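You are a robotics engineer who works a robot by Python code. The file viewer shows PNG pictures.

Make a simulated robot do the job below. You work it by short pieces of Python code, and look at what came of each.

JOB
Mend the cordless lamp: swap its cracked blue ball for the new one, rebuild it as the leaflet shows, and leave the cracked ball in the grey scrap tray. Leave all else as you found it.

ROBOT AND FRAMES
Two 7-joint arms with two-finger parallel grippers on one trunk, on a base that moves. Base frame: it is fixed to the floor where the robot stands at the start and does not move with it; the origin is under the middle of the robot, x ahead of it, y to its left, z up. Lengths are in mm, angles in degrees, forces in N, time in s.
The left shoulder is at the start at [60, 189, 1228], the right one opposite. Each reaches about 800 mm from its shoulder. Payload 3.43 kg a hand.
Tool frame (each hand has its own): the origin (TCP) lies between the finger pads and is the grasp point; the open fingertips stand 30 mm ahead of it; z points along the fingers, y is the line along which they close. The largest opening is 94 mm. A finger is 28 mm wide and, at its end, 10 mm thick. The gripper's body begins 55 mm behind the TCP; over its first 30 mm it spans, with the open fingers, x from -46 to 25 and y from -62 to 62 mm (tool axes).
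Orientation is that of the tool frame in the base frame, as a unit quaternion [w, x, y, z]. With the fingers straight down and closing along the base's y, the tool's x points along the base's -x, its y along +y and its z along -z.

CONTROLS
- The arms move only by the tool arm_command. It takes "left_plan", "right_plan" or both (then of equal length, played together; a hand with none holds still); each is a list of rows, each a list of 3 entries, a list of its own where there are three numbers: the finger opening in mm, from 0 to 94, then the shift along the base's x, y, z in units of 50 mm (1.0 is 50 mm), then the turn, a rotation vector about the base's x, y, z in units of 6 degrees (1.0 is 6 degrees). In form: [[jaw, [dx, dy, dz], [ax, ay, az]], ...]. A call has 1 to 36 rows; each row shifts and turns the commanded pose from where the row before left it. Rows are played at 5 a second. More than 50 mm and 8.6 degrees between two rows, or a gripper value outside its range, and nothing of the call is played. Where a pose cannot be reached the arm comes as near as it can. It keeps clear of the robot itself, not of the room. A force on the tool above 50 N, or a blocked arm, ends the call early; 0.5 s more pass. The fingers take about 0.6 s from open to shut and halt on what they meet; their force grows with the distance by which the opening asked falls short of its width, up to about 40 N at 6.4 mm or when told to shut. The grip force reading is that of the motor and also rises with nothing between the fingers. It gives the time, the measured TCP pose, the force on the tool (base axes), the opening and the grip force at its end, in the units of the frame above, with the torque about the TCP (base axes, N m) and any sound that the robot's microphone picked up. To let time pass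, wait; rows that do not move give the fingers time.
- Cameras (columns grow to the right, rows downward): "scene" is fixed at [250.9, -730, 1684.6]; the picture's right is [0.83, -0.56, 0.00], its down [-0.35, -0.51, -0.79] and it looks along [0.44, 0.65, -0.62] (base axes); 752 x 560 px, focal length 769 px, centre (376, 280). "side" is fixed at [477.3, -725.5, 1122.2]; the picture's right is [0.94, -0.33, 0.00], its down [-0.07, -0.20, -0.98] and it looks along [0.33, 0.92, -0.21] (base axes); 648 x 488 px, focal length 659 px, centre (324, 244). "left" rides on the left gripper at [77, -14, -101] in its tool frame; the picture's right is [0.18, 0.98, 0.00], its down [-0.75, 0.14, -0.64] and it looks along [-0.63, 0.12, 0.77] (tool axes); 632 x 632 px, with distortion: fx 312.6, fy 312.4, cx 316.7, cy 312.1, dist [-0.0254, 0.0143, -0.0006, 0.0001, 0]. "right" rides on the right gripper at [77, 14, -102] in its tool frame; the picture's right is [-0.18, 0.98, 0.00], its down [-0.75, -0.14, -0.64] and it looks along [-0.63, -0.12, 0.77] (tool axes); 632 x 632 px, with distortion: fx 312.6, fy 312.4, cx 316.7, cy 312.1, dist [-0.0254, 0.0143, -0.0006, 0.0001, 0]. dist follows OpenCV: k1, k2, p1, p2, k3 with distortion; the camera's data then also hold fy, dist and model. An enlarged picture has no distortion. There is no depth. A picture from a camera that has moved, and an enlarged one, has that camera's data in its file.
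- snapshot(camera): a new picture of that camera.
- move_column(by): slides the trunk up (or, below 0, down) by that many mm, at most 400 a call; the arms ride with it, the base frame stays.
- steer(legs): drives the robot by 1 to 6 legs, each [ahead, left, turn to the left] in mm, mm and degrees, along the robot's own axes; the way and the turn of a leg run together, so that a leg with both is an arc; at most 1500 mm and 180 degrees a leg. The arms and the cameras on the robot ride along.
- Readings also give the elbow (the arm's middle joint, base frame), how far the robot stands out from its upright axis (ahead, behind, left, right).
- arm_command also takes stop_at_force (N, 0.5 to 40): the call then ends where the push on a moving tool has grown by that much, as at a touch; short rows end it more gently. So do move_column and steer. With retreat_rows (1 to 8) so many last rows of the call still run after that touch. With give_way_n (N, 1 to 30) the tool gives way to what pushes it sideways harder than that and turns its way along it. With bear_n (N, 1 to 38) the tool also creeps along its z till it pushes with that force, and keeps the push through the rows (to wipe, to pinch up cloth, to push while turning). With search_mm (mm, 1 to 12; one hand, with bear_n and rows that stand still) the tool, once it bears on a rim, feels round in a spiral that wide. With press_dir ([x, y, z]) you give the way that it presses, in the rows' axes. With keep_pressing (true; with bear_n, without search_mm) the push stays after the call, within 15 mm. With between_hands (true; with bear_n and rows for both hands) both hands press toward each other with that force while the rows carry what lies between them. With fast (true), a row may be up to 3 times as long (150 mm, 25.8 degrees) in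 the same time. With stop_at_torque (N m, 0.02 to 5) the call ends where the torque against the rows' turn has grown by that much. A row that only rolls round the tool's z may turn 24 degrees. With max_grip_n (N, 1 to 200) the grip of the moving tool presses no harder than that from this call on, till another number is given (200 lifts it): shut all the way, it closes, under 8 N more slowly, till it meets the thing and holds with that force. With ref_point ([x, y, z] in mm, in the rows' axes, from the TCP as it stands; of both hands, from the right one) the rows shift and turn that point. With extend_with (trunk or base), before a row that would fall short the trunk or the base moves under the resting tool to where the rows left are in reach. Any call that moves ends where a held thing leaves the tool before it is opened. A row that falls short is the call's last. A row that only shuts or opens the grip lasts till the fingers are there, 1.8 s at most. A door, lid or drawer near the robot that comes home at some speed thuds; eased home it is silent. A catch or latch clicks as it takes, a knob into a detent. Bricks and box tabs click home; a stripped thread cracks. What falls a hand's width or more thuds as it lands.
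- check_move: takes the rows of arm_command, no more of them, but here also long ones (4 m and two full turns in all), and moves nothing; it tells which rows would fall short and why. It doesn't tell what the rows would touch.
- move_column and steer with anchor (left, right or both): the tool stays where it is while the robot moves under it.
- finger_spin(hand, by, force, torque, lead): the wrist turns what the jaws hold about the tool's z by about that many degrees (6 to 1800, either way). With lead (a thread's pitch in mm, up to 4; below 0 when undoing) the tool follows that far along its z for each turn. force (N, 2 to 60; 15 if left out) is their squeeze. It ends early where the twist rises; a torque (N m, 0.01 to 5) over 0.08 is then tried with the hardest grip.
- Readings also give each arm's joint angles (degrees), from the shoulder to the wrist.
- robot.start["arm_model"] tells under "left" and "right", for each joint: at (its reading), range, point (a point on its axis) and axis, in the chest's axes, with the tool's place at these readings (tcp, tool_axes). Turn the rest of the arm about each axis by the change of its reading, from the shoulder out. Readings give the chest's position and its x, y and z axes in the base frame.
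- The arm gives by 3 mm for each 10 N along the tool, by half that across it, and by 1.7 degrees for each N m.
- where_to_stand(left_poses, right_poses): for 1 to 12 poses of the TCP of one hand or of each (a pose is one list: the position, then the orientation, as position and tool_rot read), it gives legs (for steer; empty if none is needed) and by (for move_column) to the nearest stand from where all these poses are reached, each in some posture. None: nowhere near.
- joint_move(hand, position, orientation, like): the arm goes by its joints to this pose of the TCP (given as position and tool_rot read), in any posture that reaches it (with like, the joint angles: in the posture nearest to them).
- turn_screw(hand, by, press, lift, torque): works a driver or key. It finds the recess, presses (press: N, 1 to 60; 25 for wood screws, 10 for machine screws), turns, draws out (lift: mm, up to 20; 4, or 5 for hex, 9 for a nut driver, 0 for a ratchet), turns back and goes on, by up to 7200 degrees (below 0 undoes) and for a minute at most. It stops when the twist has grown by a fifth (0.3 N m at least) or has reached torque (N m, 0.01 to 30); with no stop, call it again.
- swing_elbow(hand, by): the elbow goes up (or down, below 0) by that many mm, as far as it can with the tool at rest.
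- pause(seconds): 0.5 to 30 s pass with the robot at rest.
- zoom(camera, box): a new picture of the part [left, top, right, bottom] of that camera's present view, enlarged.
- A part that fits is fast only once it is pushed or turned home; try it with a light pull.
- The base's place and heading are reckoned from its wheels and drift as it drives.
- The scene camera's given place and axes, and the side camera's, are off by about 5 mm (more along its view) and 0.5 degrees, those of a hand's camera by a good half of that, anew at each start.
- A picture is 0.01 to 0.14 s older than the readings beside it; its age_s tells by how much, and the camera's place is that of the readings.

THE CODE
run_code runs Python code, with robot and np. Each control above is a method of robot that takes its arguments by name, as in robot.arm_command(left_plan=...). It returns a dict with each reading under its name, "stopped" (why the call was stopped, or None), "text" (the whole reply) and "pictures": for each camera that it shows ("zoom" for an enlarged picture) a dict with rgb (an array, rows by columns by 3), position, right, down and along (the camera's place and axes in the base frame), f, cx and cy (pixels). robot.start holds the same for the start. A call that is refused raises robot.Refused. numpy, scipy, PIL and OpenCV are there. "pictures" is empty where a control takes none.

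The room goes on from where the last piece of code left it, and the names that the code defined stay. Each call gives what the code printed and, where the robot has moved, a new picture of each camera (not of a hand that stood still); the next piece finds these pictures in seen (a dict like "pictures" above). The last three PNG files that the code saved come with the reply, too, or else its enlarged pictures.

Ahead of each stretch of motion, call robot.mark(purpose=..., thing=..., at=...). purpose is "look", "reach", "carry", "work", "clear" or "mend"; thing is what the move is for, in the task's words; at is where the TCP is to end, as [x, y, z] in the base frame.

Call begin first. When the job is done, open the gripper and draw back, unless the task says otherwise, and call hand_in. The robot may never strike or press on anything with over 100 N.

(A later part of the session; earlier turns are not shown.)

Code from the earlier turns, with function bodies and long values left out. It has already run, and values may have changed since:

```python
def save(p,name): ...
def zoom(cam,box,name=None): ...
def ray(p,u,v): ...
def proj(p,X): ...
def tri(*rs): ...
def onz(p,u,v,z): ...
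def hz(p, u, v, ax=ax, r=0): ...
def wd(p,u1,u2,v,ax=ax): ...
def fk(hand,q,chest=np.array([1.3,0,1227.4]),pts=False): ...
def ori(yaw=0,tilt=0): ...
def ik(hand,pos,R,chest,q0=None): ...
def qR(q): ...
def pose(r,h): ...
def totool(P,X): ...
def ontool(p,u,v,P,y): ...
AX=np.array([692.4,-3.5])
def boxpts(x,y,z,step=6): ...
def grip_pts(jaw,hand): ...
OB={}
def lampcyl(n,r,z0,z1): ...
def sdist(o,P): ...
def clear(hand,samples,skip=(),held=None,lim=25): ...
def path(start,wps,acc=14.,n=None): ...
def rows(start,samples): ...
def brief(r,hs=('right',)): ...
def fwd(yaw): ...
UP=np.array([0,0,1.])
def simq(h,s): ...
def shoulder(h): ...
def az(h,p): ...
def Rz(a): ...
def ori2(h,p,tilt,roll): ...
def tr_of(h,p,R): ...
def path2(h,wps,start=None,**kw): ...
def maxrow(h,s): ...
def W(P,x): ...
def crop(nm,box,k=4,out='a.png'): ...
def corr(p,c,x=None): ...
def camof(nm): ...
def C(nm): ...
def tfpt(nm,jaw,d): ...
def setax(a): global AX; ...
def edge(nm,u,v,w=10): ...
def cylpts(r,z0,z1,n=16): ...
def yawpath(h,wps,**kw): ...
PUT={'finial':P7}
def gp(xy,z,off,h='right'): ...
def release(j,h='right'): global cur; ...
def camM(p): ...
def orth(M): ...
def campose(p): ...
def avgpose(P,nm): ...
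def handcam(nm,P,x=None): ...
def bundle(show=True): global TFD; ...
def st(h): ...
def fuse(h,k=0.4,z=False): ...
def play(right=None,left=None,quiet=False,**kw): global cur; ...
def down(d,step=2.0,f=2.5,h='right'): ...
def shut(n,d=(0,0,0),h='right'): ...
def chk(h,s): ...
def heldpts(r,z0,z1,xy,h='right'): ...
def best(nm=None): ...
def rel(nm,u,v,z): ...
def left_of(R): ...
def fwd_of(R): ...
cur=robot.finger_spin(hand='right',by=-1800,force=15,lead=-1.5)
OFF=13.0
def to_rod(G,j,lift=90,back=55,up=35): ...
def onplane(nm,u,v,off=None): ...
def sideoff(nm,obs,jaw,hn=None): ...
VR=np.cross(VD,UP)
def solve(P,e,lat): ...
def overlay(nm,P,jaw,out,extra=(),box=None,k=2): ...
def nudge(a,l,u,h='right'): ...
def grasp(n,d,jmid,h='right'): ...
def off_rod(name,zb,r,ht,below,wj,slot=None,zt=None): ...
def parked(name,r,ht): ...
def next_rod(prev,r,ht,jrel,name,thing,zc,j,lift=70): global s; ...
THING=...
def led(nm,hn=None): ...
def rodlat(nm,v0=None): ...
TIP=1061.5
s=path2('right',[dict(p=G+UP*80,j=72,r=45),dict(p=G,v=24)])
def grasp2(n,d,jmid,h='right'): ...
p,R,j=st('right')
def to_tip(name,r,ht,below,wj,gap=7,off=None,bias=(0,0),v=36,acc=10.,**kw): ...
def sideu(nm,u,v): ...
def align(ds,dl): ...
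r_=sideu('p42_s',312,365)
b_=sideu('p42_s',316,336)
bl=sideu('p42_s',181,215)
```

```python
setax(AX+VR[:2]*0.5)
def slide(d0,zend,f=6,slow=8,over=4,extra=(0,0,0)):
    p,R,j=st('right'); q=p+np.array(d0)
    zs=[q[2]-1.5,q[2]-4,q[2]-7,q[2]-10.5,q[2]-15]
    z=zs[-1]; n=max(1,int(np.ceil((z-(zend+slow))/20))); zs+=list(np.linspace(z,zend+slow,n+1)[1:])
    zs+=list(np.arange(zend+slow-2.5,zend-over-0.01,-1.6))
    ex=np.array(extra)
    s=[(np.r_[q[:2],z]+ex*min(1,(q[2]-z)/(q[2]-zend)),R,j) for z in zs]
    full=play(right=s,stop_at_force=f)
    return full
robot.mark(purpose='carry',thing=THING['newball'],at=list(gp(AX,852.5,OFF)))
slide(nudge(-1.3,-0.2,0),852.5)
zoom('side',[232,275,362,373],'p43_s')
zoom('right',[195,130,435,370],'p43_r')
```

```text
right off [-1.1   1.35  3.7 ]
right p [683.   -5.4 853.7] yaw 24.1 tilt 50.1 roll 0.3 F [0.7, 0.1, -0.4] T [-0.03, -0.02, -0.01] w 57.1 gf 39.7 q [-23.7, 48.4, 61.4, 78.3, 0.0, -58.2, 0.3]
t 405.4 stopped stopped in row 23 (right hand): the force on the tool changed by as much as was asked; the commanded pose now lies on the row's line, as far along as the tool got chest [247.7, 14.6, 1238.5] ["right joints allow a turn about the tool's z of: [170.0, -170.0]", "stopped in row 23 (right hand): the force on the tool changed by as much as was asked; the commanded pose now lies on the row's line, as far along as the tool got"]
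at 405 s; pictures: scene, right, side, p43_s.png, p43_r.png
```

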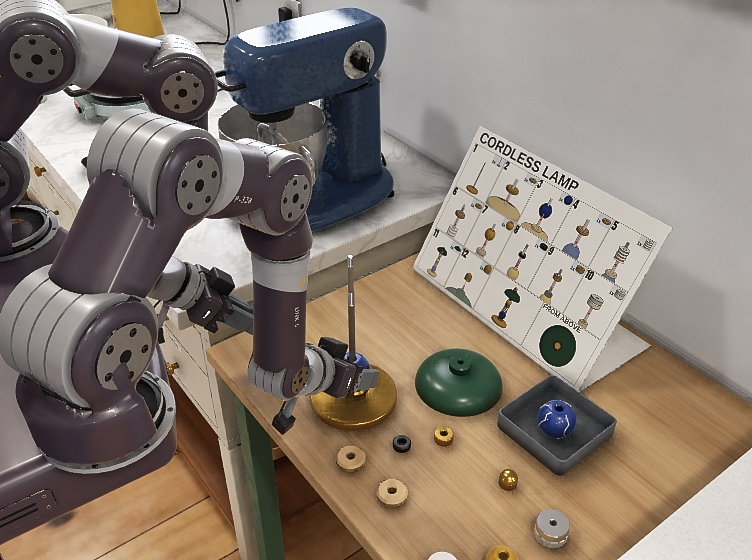

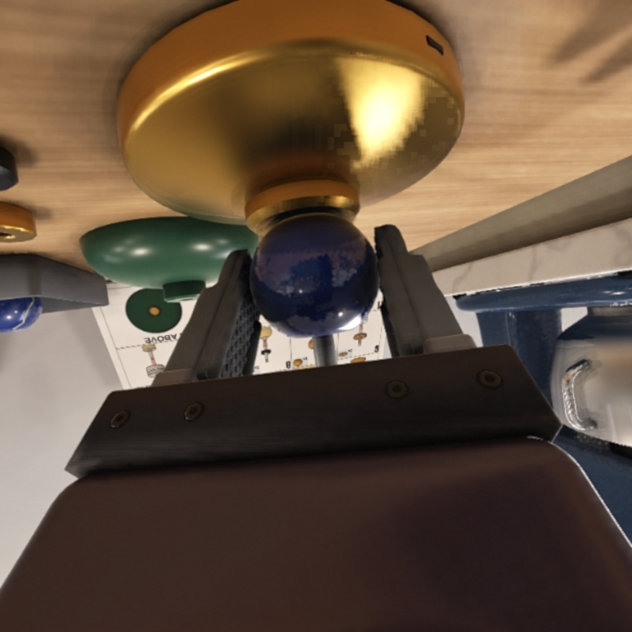

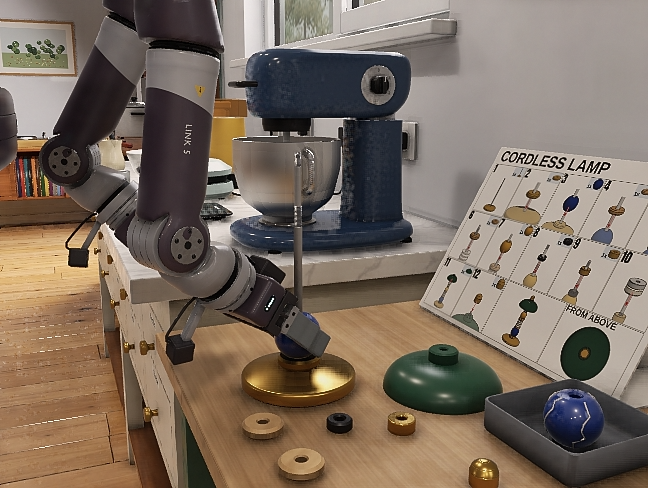

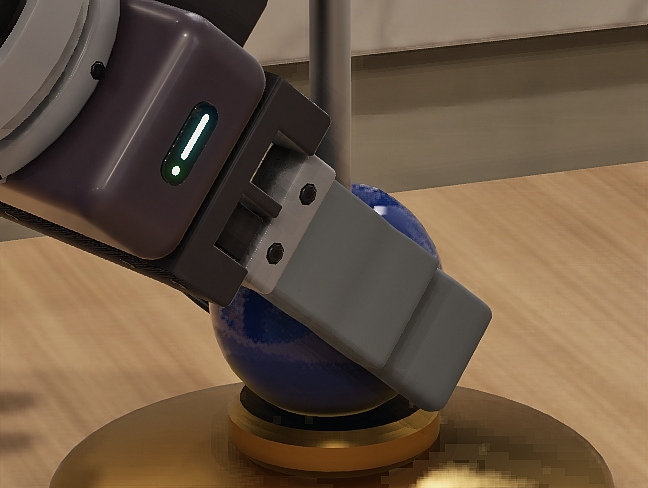

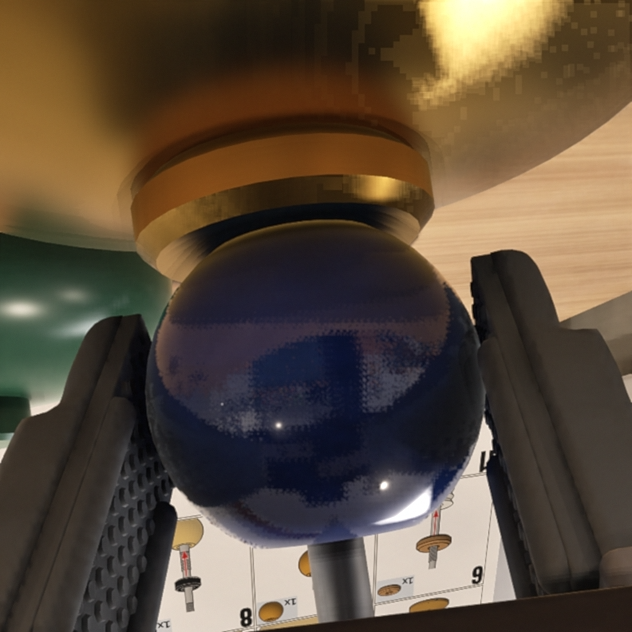

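```python
def to_table(prev,jrel,name,j,dz=1.5,G=None,hover=45):
    global s
    robot.mark(purpose='clear',thing=THING[prev],at=list(st('right')[0]))
    release(jrel)
    p0,R0,_=st('right'); f=fwd_of(R0)
    G=PUT[name][0]+UP*dz if G is None else G; g=fwd_of(PUT[name][1])
    s=path2('right',[dict(p=p0-f*58+UP*12,r=22,v=30),dict(p=G+UP*hover-g*22,j=j,r=35),dict(p=G,v=18)])
    c=clear('right',s);print(G,c)
    t=robot.check_move(right_plan=rows(st('right'),s)[:36])['text'];print(t,len(s),maxrow('right',s))
    bad=[k for k,v in c.items() if v[0]<3.5 and k[0]!='table']
    if t.startswith('every row') and not bad:
        robot.mark(purpose='reach',thing=THING[name],at=list(G)); play(right=s); return True
    print('NOT PLAYED',bad); return False
lampcyl('ball',28.3,824,857); print(PUT['disc1'][0])
if to_table('newball',70,'disc1',60,dz=0.8):
    zoom('right',[210,150,420,360],'p44_r')
    zoom('side',[170,350,310,455],'p44_s')
```

```text
[ 612.08 -107.68  811.4 ]
[ 612.08 -107.68  812.2 ] {('table', 'f'): (1.7, 9), ('ball', 'f'): (6.3, 0), ('disc1P', 'f'): (8.2, 9), ('brass', 'f'): (13.3, 0), ('base', 'f'): (17.6, 9), ('dome', 'f'): (19.0, 0), ('disc2P', 'f'): (20.0, 9)}
every row is in reach 10 (np.float64(28.7), np.float64(4.0))
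right off [ 0.62 -1.12 -0.6 ]
right p [ 612.7 -108.8  811.6] yaw 12.3 tilt 50.3 roll 0.2 F [-0.7, 0.8, 0.4] T [0.02, -0.01, 0.01] w 60.7 gf 0.0 q [-11.3, 55.8, 72.3, 76.6, -0.4, -75.0, -0.1]
t 409.3 stopped None chest [247.4, 14.4, 1238.5] ["right joints allow a turn about the tool's z of: [170.0, -170.0]"]
at 409 s; pictures: scene, right, side, p44_r.png, p44_s.png
```

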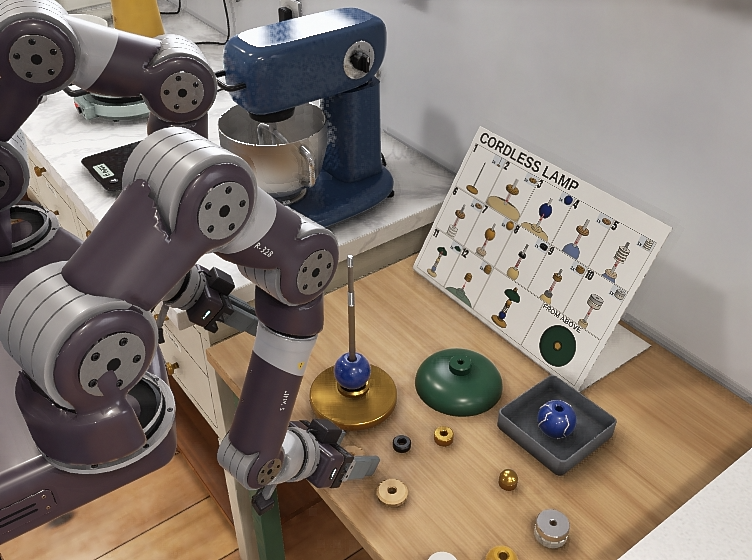

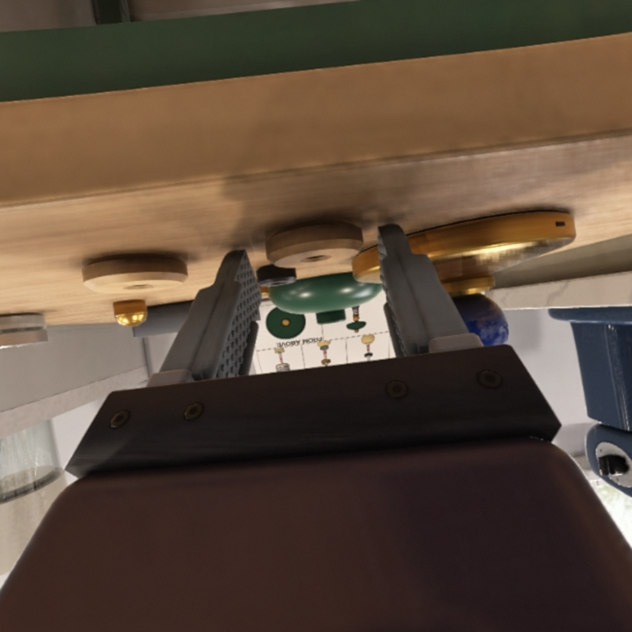

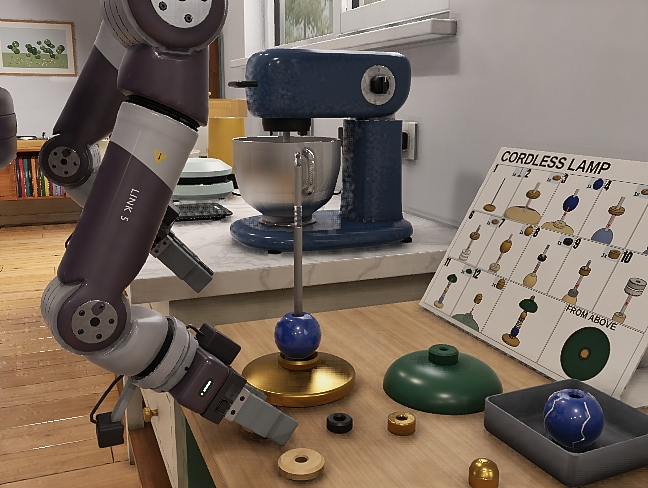

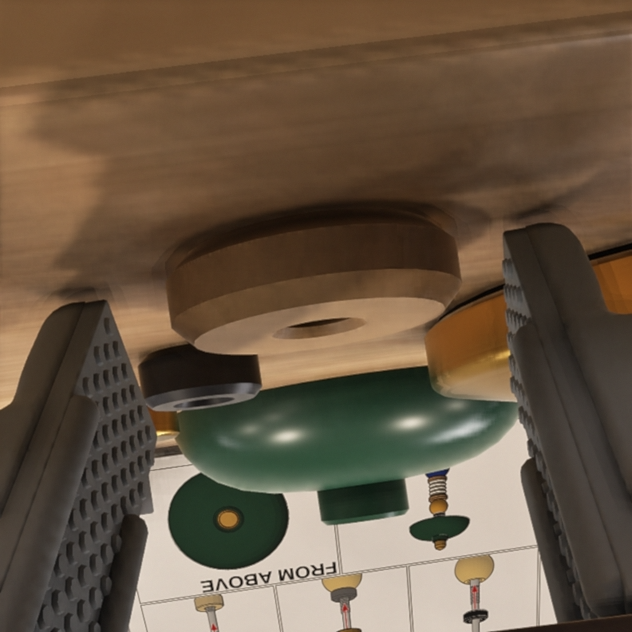

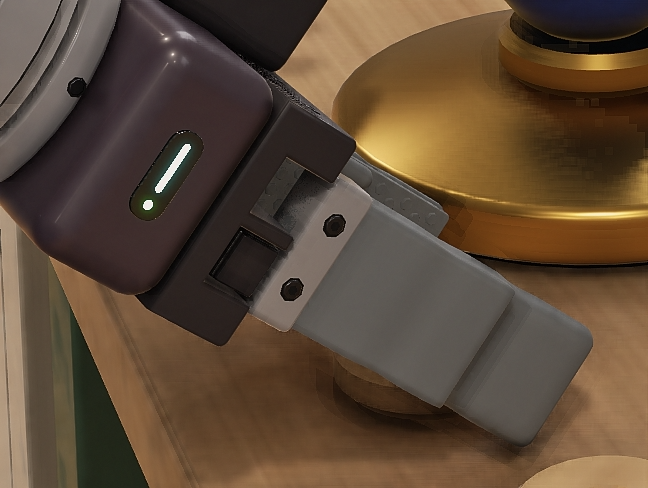

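```python
grasp2(24,nudge(-0.3,1.2,-0.5),50)
zoom('right',[210,150,420,360],'p45_r')
```

```text
right off [ 0.42 -0.18  0.64]
right p [ 612.2 -107.2  812.1] yaw 12.2 tilt 50.4 roll 0.1 F [1.2, 1.1, 2.4] T [0.06, 0.0, -0.01] w 44.5 gf 22.1 q [-12.4, 55.8, 72.4, 76.7, 0.6, -75.2, 0.3]
t 410.8 stopped None chest [247.4, 14.6, 1238.5] ["right joints allow a turn about the tool's z of: [170.0, -170.0]"]
at 411 s; pictures: scene, right, side, p45_r.png
```

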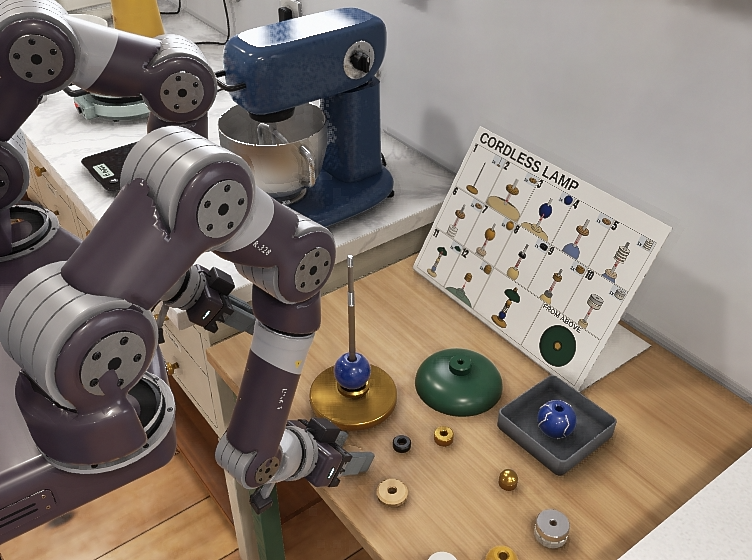

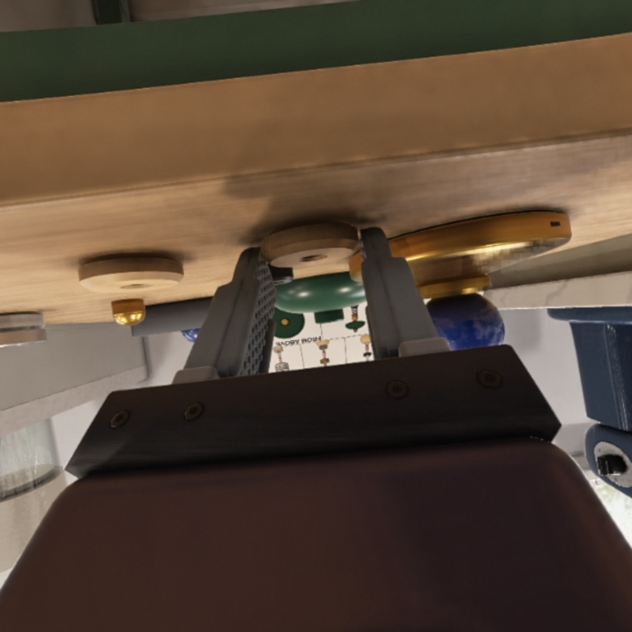

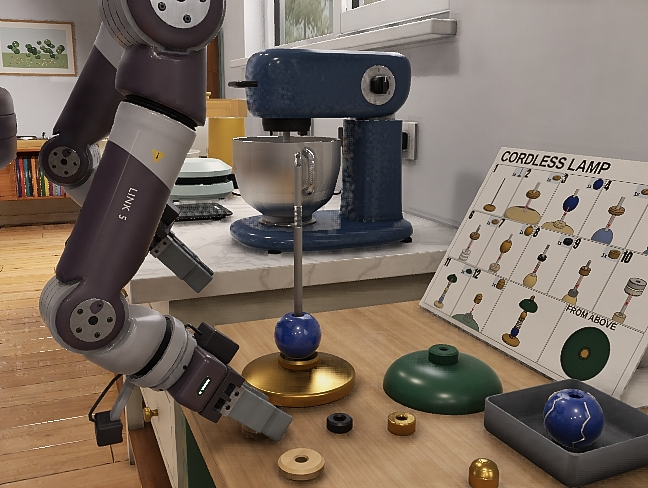

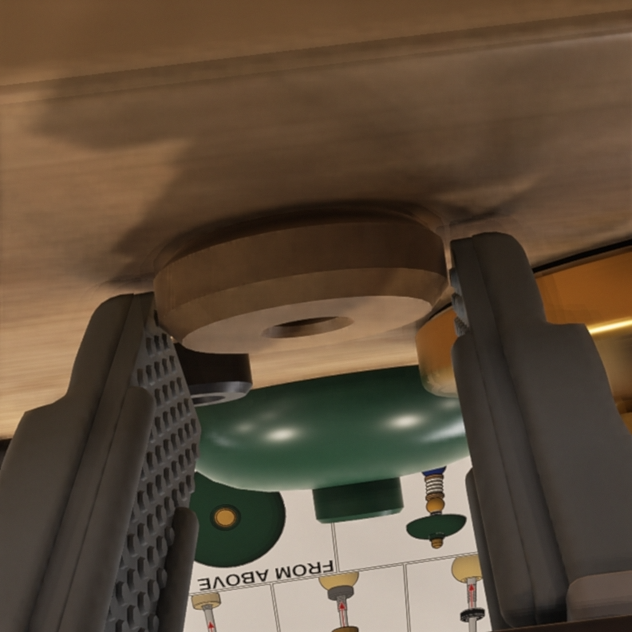

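```python
if to_tip('disc1',21.8,12,32.5,44,bias=(-0.5,0.5)):
    zoom('side',[240,85,360,175],'p46_s')
    zoom('right',[210,130,420,340],'p46_r')
```

```text
[ 684.6   -4.9 1101. ] {('table', 'h'): (2.2, 0), ('table', 'f'): (4.7, 0), ('rod', 'h'): (17.0, 15), ('rod', 'f'): (19.1, 15), ('base', 'f'): (22.5, 0)}
every row is in reach 16 (np.float64(36.0), np.float64(2.6))
right off [1.5 0.8 0.5]
right p [ 686.1   -4.1 1101.5] yaw 24.1 tilt 50.0 roll 0.1 F [0.2, 0.3, 0.0] T [0.02, 0.01, 0.04] w 44.5 gf 22.0 q [-23.9, 4.0, 41.4, 118.7, 0.4, -34.1, 0.0]
t 414.3 stopped None chest [247.4, 14.6, 1238.5] ["right joints allow a turn about the tool's z of: [170.0, -170.0]"]
at 414 s; pictures: scene, right, side, p46_s.png, p46_r.png
```

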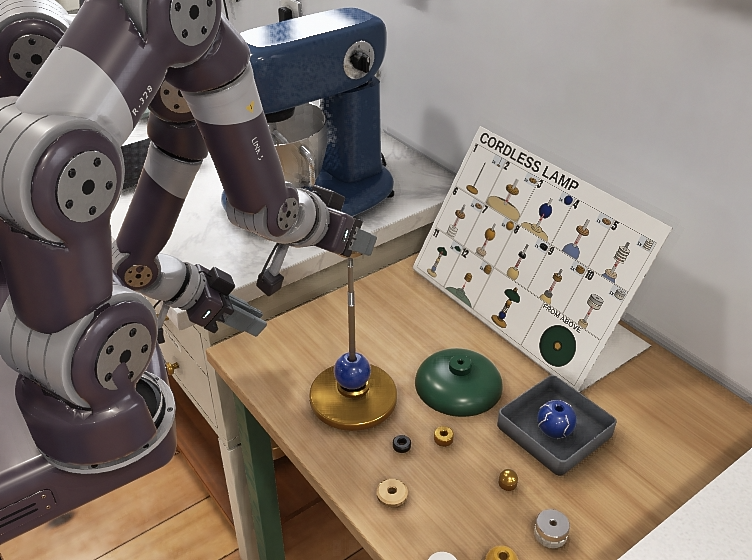

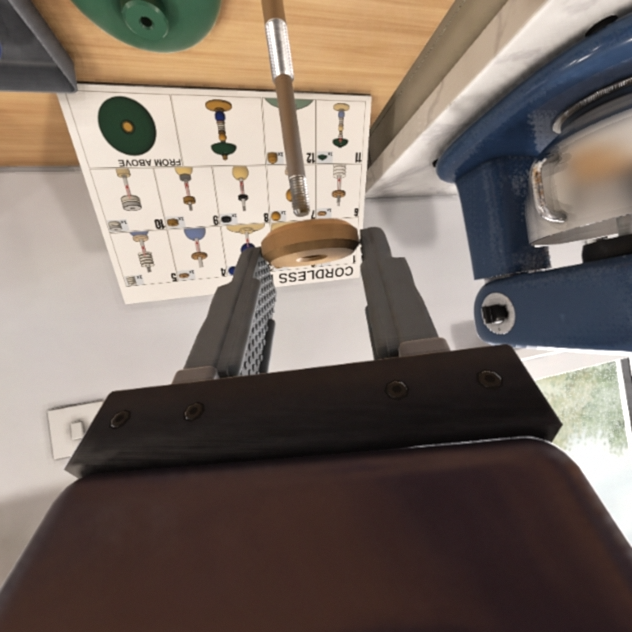

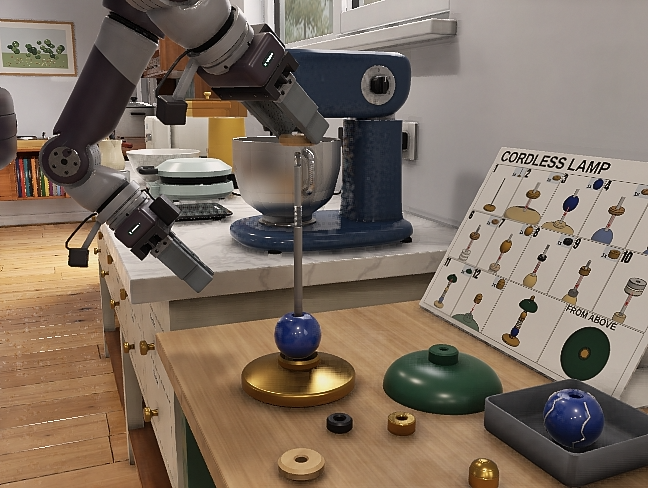

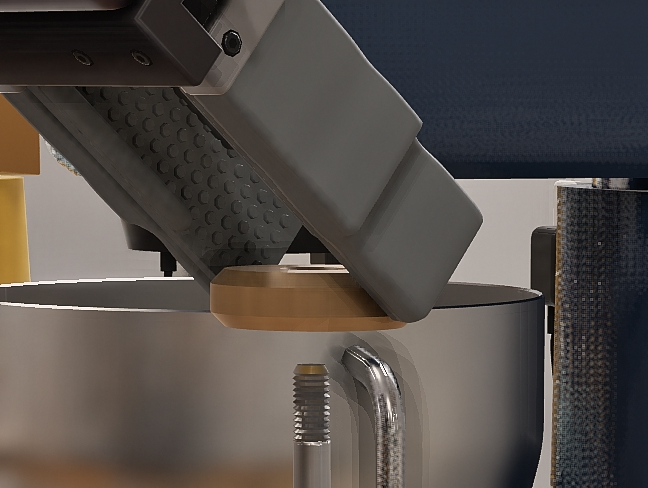

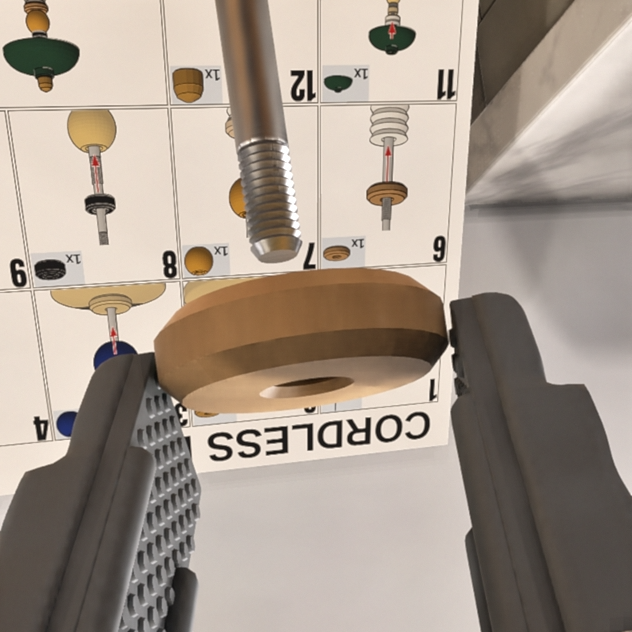

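```python
def thread(sn,hn,side_left,r,rod_h,part_h,below,zseat,side_rod=312,v=300,**kw):
    ds=sideu(sn,side_rod,365)[0]-(sideu(sn,side_left,v)[0]+r)
    print(onplane(hn,*rod_h),onplane(hn,*part_h))
    a,l=align(ds,onplane(hn,*rod_h)[0]-onplane(hn,*part_h)[0])
    return a,l
a,l=thread('p46_s','p46_r',210,21.8,(277,254),(307,386),32.5,866.7)
robot.mark(purpose='carry',thing=THING['disc1'],at=list(gp(AX,899,OFF)))
slide(nudge(a*0.85,l*0.85,0),899,f=4)
zoom('side',[232,240,352,330],'p47_s')
zoom('right',[210,150,420,360],'p47_r')
```

```text
(-1.68, -41.56) (0.05, -20.84)
rod is ahead -2.02 left -1.73 of the part
right off [  0.57   0.92 134.8 ]
right p [ 684.8   -5.7 1031.3] yaw 24.1 tilt 49.9 roll -0.0 F [-0.2, -1.5, 1.2] T [-0.08, 0.0, -0.01] w 44.5 gf 22.3 q [-23.9, 15.3, 48.8, 111.5, 0.4, -45.6, 0.0]
t 418.5 stopped stopped in row 9 (right hand): the force on the tool changed by as much as was asked; the commanded pose now lies on the row's line, as far along as the tool got chest [247.2, 14.4, 1238.5] ["right joints allow a turn about the tool's z of: [170.0, -170.0]", "stopped in row 9 (right hand): the force on the tool changed by as much as was asked; the commanded pose now lies on the row's line, as far along as the tool got"]
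at 418 s; pictures: scene, right, side, p47_s.png, p47_r.png
```

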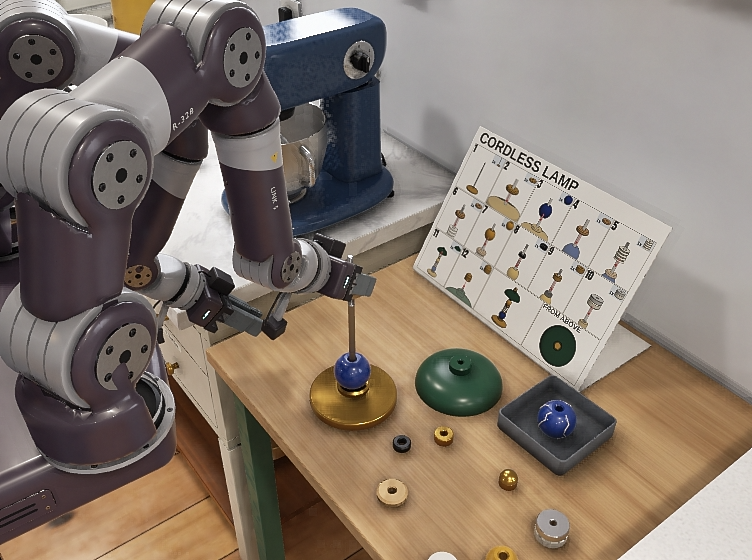

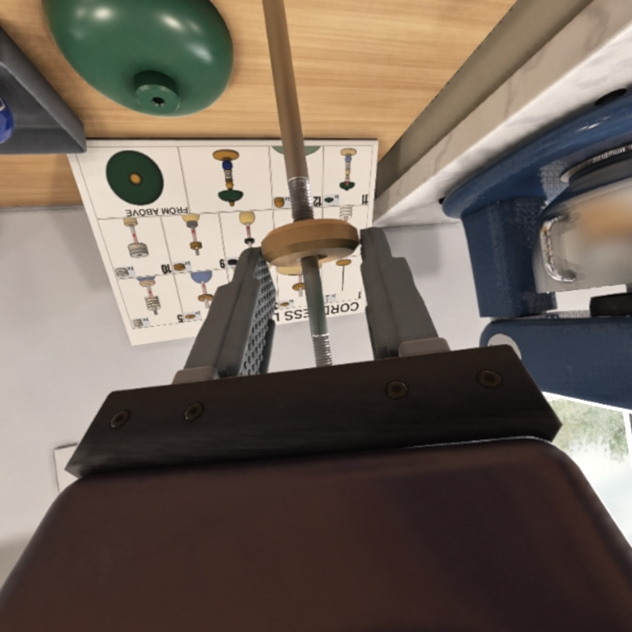

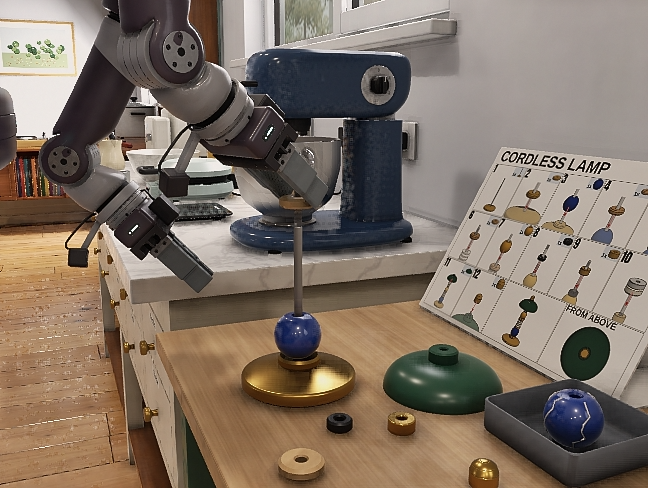

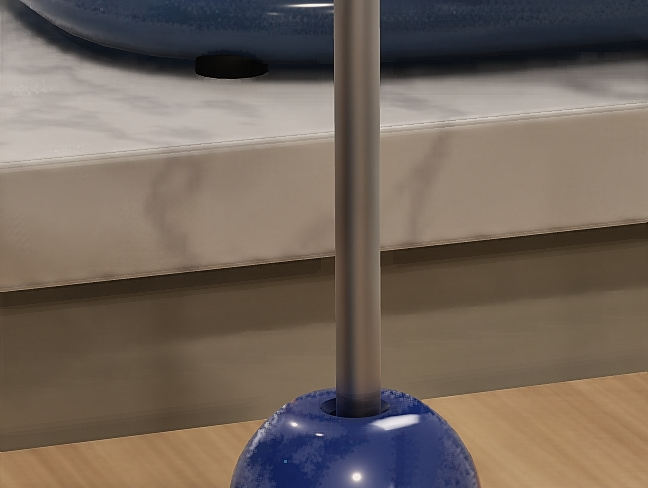

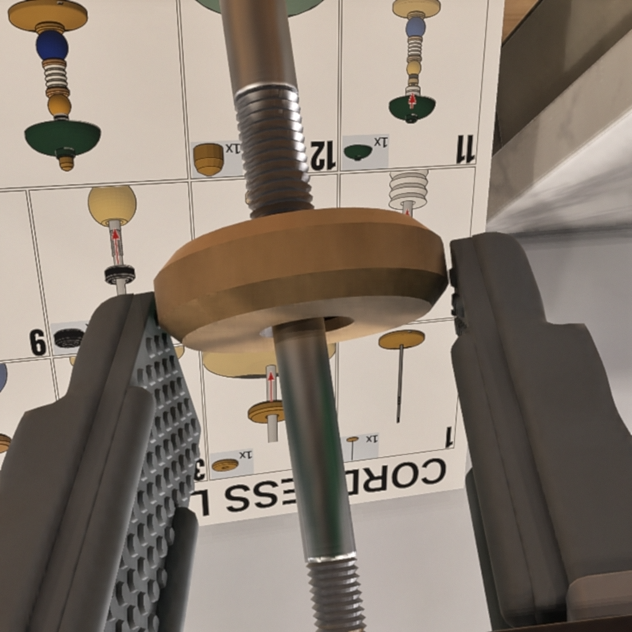

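```python
zoom('side',[240,150,360,240],'p48_s')
print(onplane('p47_r',299,326),onplane('p47_r',307,326),onplane('p47_r',279,200),onplane('p47_r',330,558))
```

```text
(-1.18, -20.95) (0.03, -20.76) (-1.52, -40.5) (-1.44, 14.75)
at 418 s; pictures: p48_s.png
```

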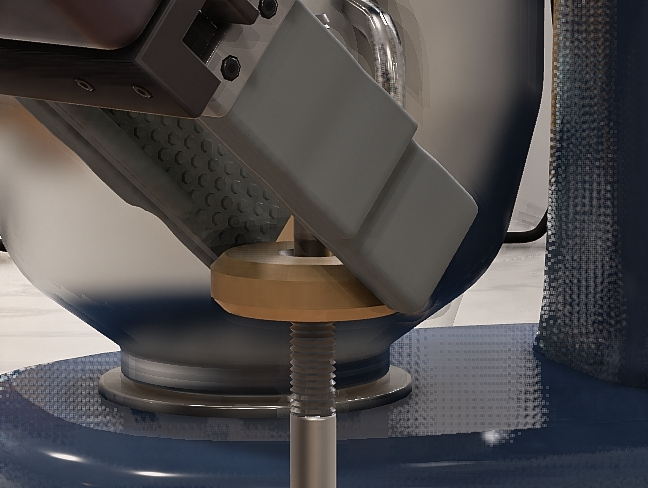

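```python
a,l=thread('p48_s','p47_r',211,21.8,(279,200),(307,326),32.5,866.7,side_rod=313,v=285)
def slide(d0,zend,f=5,slow=8,over=4,first=(1.5,4,7,10.5,15),step=None):
    p,R,j=st('right'); q=p+np.array(d0)
    zs=[q[2]-d for d in first]
    def run(z1):
        z=zs[-1]
        if z1<z-1: zs.extend(np.linspace(z,z1,max(1,int(np.ceil((z-z1)/20)))+1)[1:])
    if step is not None and step<zs[-1]-6:
        run(step+4); zs.extend([step+1,step-1.5,step-4,step-7])
    run(zend+slow)
    zs+=list(np.arange(zend+slow-2.5,zend-over-0.01,-1.6))
    return play(right=[(np.r_[q[:2],z],R,j) for z in zs],stop_at_force=f)
slide(nudge(a*0.9,l*0.9,0),899,f=4,first=(-0.8,0,1.5,4,7))
zoom('side',[232,240,352,330],'p49_s')
zoom('right',[210,150,420,360],'p49_r')
```

```text
(-1.52, -40.5) (0.03, -20.76)
rod is ahead -1.33 left -1.55 of the part
right off [  0.17   0.01 112.2 ]
right p [ 684.1   -8.  1008.7] yaw 24.1 tilt 50.3 roll 0.3 F [0.5, 3.9, 0.2] T [0.09, -0.02, 0.04] w 44.5 gf 21.8 q [-23.0, 19.2, 51.2, 108.8, -1.0, -49.5, 0.4]
t 421.0 stopped stopped in row 7 (right hand): the force on the tool changed by as much as was asked; the commanded pose now lies on the row's line, as far along as the tool got chest [247.3, 15.0, 1238.9] ["right joints allow a turn about the tool's z of: [170.0, -170.0]", "stopped in row 7 (right hand): the force on the tool changed by as much as was asked; the commanded pose now lies on the row's line, as far along as the tool got"]
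at 421 s; pictures: scene, right, side, p49_s.png, p49_r.png
```

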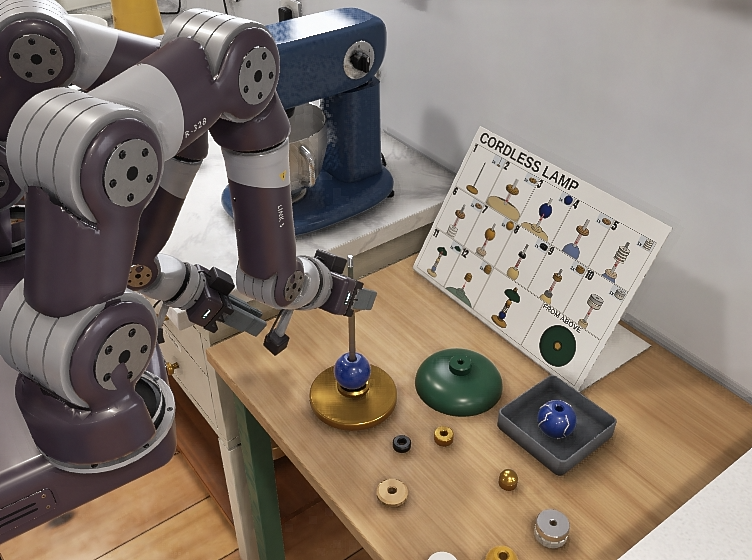

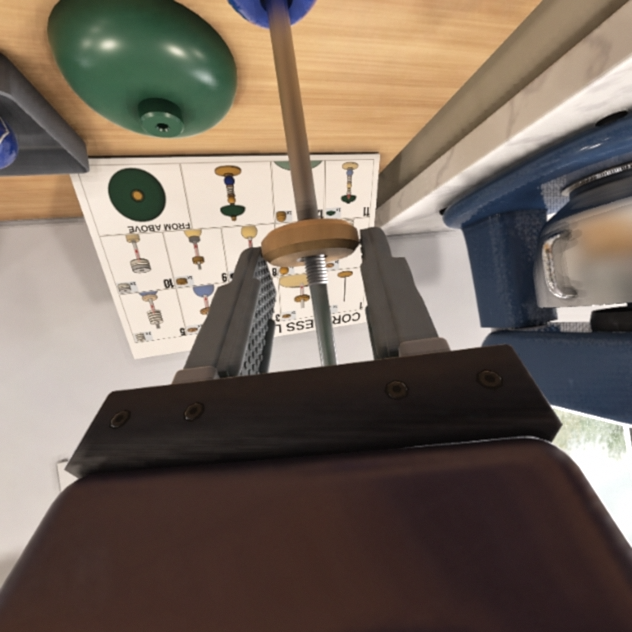

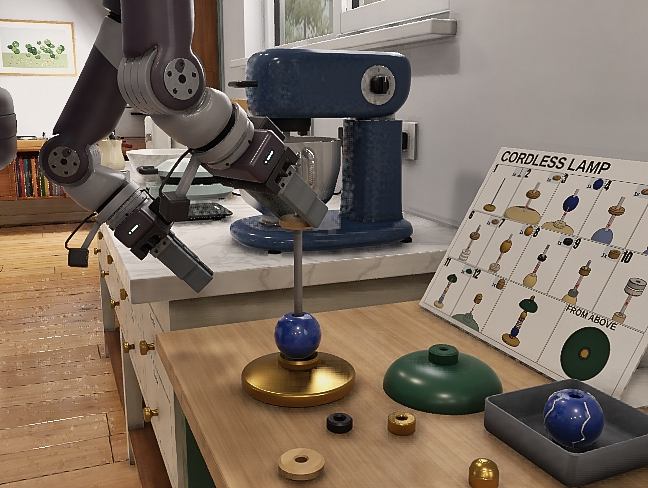

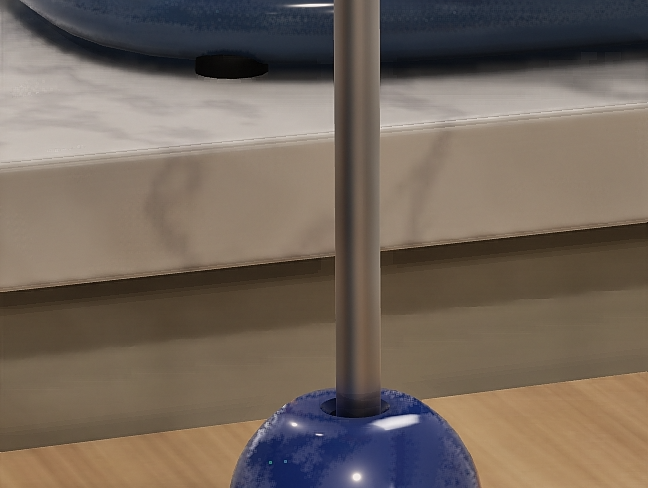

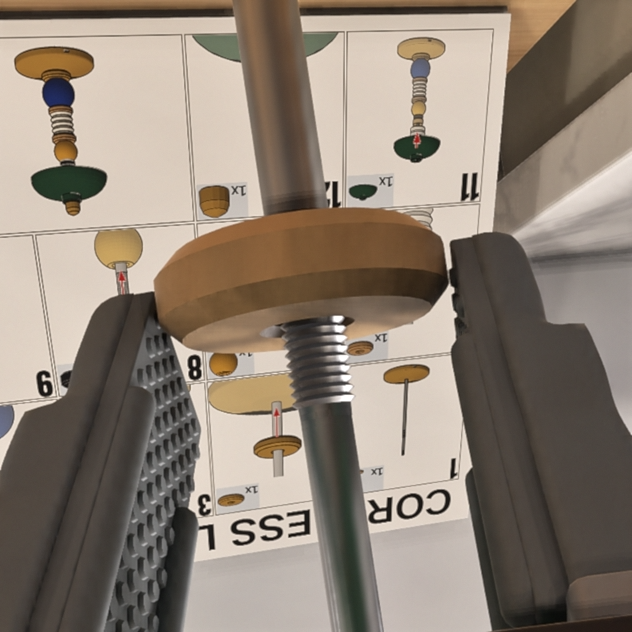

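```python
slide(nudge(0.3,0.8,0),899,f=7.5,first=(2,6,12))
zoom('side',[232,240,352,330],'p50_s')
zoom('right',[210,150,420,360],'p50_r')
```

```text
right off [-2.05  1.06  3.4 ]
right p [681.9  -6.1 899.9] yaw 23.9 tilt 50.5 roll -0.1 F [1.8, 0.3, 0.9] T [0.0, 0.0, 0.02] w 44.5 gf 22.5 q [-23.8, 41.1, 56.6, 90.8, 0.4, -59.1, 0.0]
t 427.1 stopped stopped in row 14 (right hand): the force on the tool changed by as much as was asked; the commanded pose now lies on the row's line, as far along as the tool got chest [247.4, 13.5, 1238.4] ["right joints allow a turn about the tool's z of: [170.0, -170.0]", "stopped in row 14 (right hand): the force on the tool changed by as much as was asked; the commanded pose now lies on the row's line, as far along as the tool got"]
at 427 s; pictures: scene, right, side, p50_s.png, p50_r.png
```

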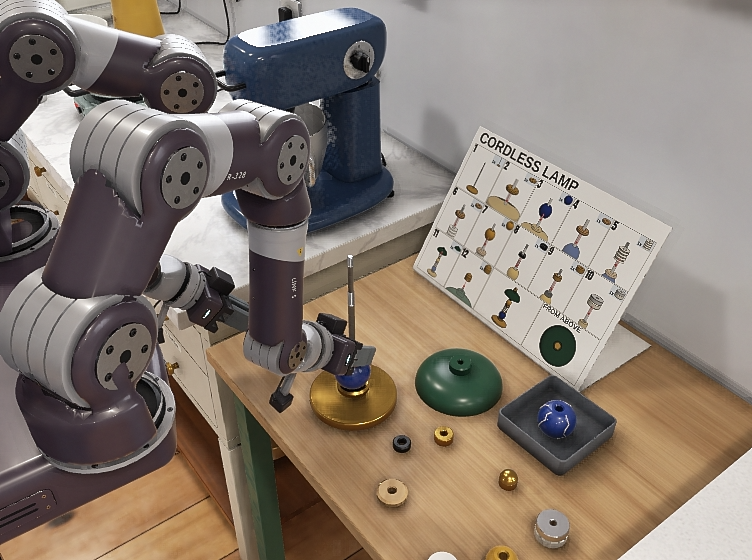

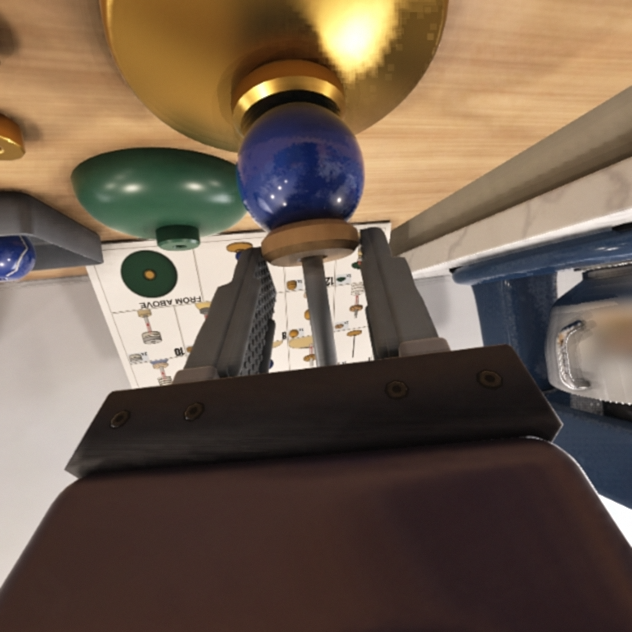

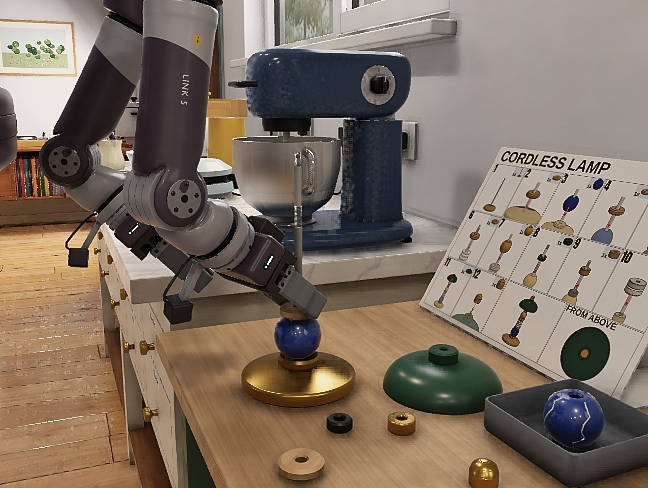

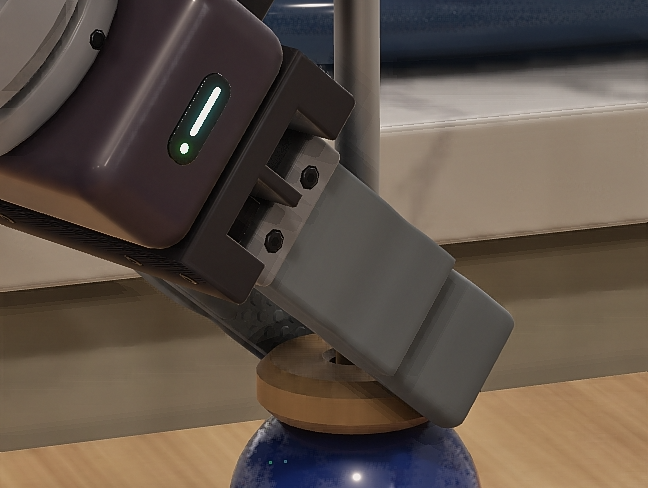

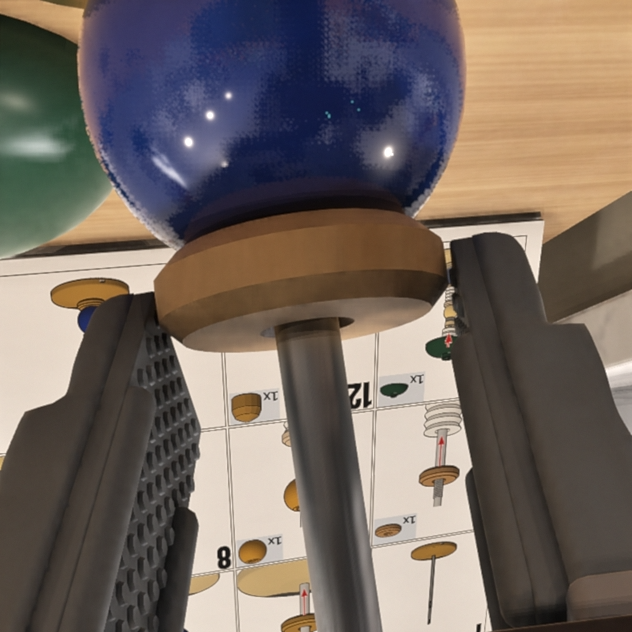

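```python
lampcyl('disc1',21.8,866.7,878.3)
if to_table('disc1',58,'rib',56,dz=0.5,hover=60):
    zoom('right',[210,160,420,370],'p51_r')
```

```text
[ 602.96 -329.38  813.8 ] {('table', 'f'): (3.3, 14), ('disc1', 'f'): (6.7, 0), ('ribP', 'f'): (8.3, 14), ('ball', 'f'): (14.6, 0), ('rod', 'f'): (23.4, 0)}
every row is in reach 15 (np.float64(41.5), np.float64(7.9))
right off [-0.06  0.08  1.5 ]
right p [ 602.9 -329.3  815.3] yaw -27.7 tilt 50.0 roll -0.2 F [0.5, 1.2, -0.1] T [0.0, -0.01, -0.01] w 56.4 gf 0.2 q [28.6, 56.8, 66.3, 79.4, -0.2, -72.6, -0.4]
t 431.1 stopped None chest [248.3, 11.9, 1240.0] ["right joints allow a turn about the tool's z of: [170.0, -170.0]"]
at 431 s; pictures: scene, right, side, p51_r.png
```

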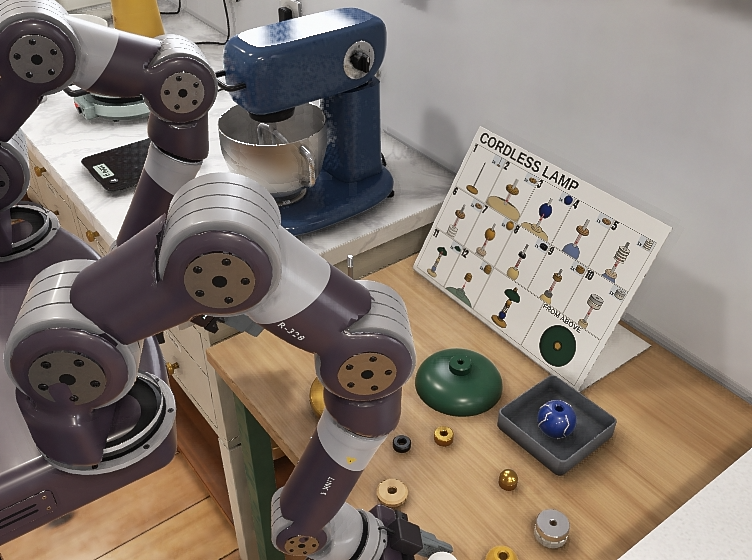

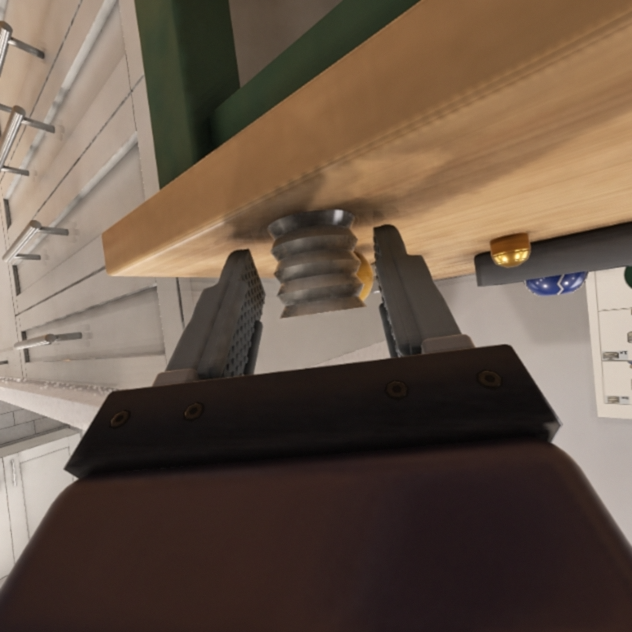

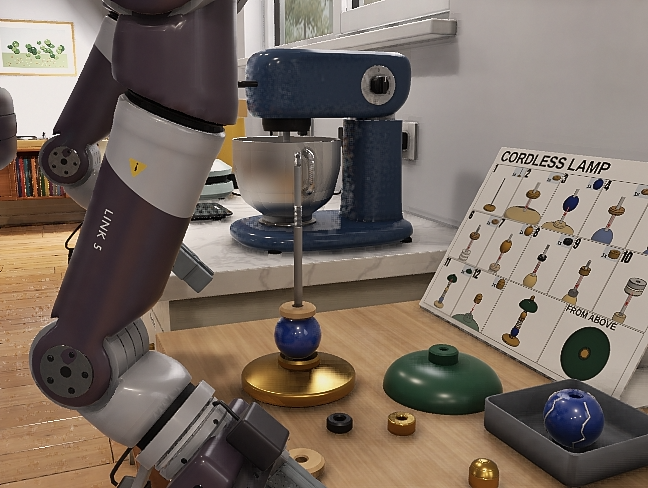

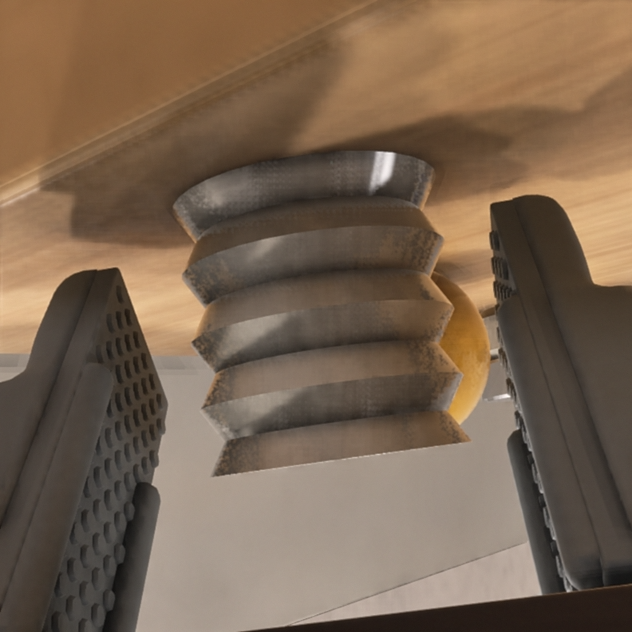

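```python
print(onplane('p51_r',341,458))
grasp2(28,nudge(0,1.0,-0.5),46)
zoom('right',[210,160,420,370],'p52_r')
if 37<cur['right_grip_width']<42 and to_tip('rib',19.7,41,34.5,40,bias=(-1.0,-0.3)):
    zoom('side',[240,85,360,175],'p53_s')
    zoom('right',[210,130,420,340],'p53_r')
```

```text
(1.72, 4.45)
right off [ 1.6  -1.34  0.  ]
right p [ 605.  -329.8  813.9] yaw -28.1 tilt 50.3 roll -0.1 F [0.4, 0.6, 3.4] T [0.0, -0.06, -0.06] w 39.9 gf 23.0 q [27.8, 57.0, 66.3, 79.2, 0.8, -72.7, 0.1]
t 432.5 stopped None chest [247.9, 12.2, 1240.0] ["right joints allow a turn about the tool's z of: [170.0, -170.0]"]
[ 684.5    -5.89 1103.  ] {('table', 'h'): (2.3, 0), ('table', 'f'): (6.8, 0), ('rod', 'h'): (15.6, 19), ('rod', 'f'): (18.9, 19)}
every row is in reach 20 (np.float64(35.6), np.float64(5.3))
right off [ 1.5   0.99 -0.3 ]
right p [ 686.    -4.9 1102.7] yaw 24.2 tilt 50.1 roll 0.0 F [0.3, -0.7, -0.1] T [-0.01, 0.01, -0.01] w 39.9 gf 23.2 q [-23.7, 5.4, 38.8, 120.4, -0.1, -34.7, 0.0]
t 437.0 stopped None chest [246.6, 14.6, 1238.5] ["right joints allow a turn about the tool's z of: [170.0, -170.0]"]
at 437 s; pictures: scene, right, side, p52_r.png, p53_s.png, p53_r.png
```

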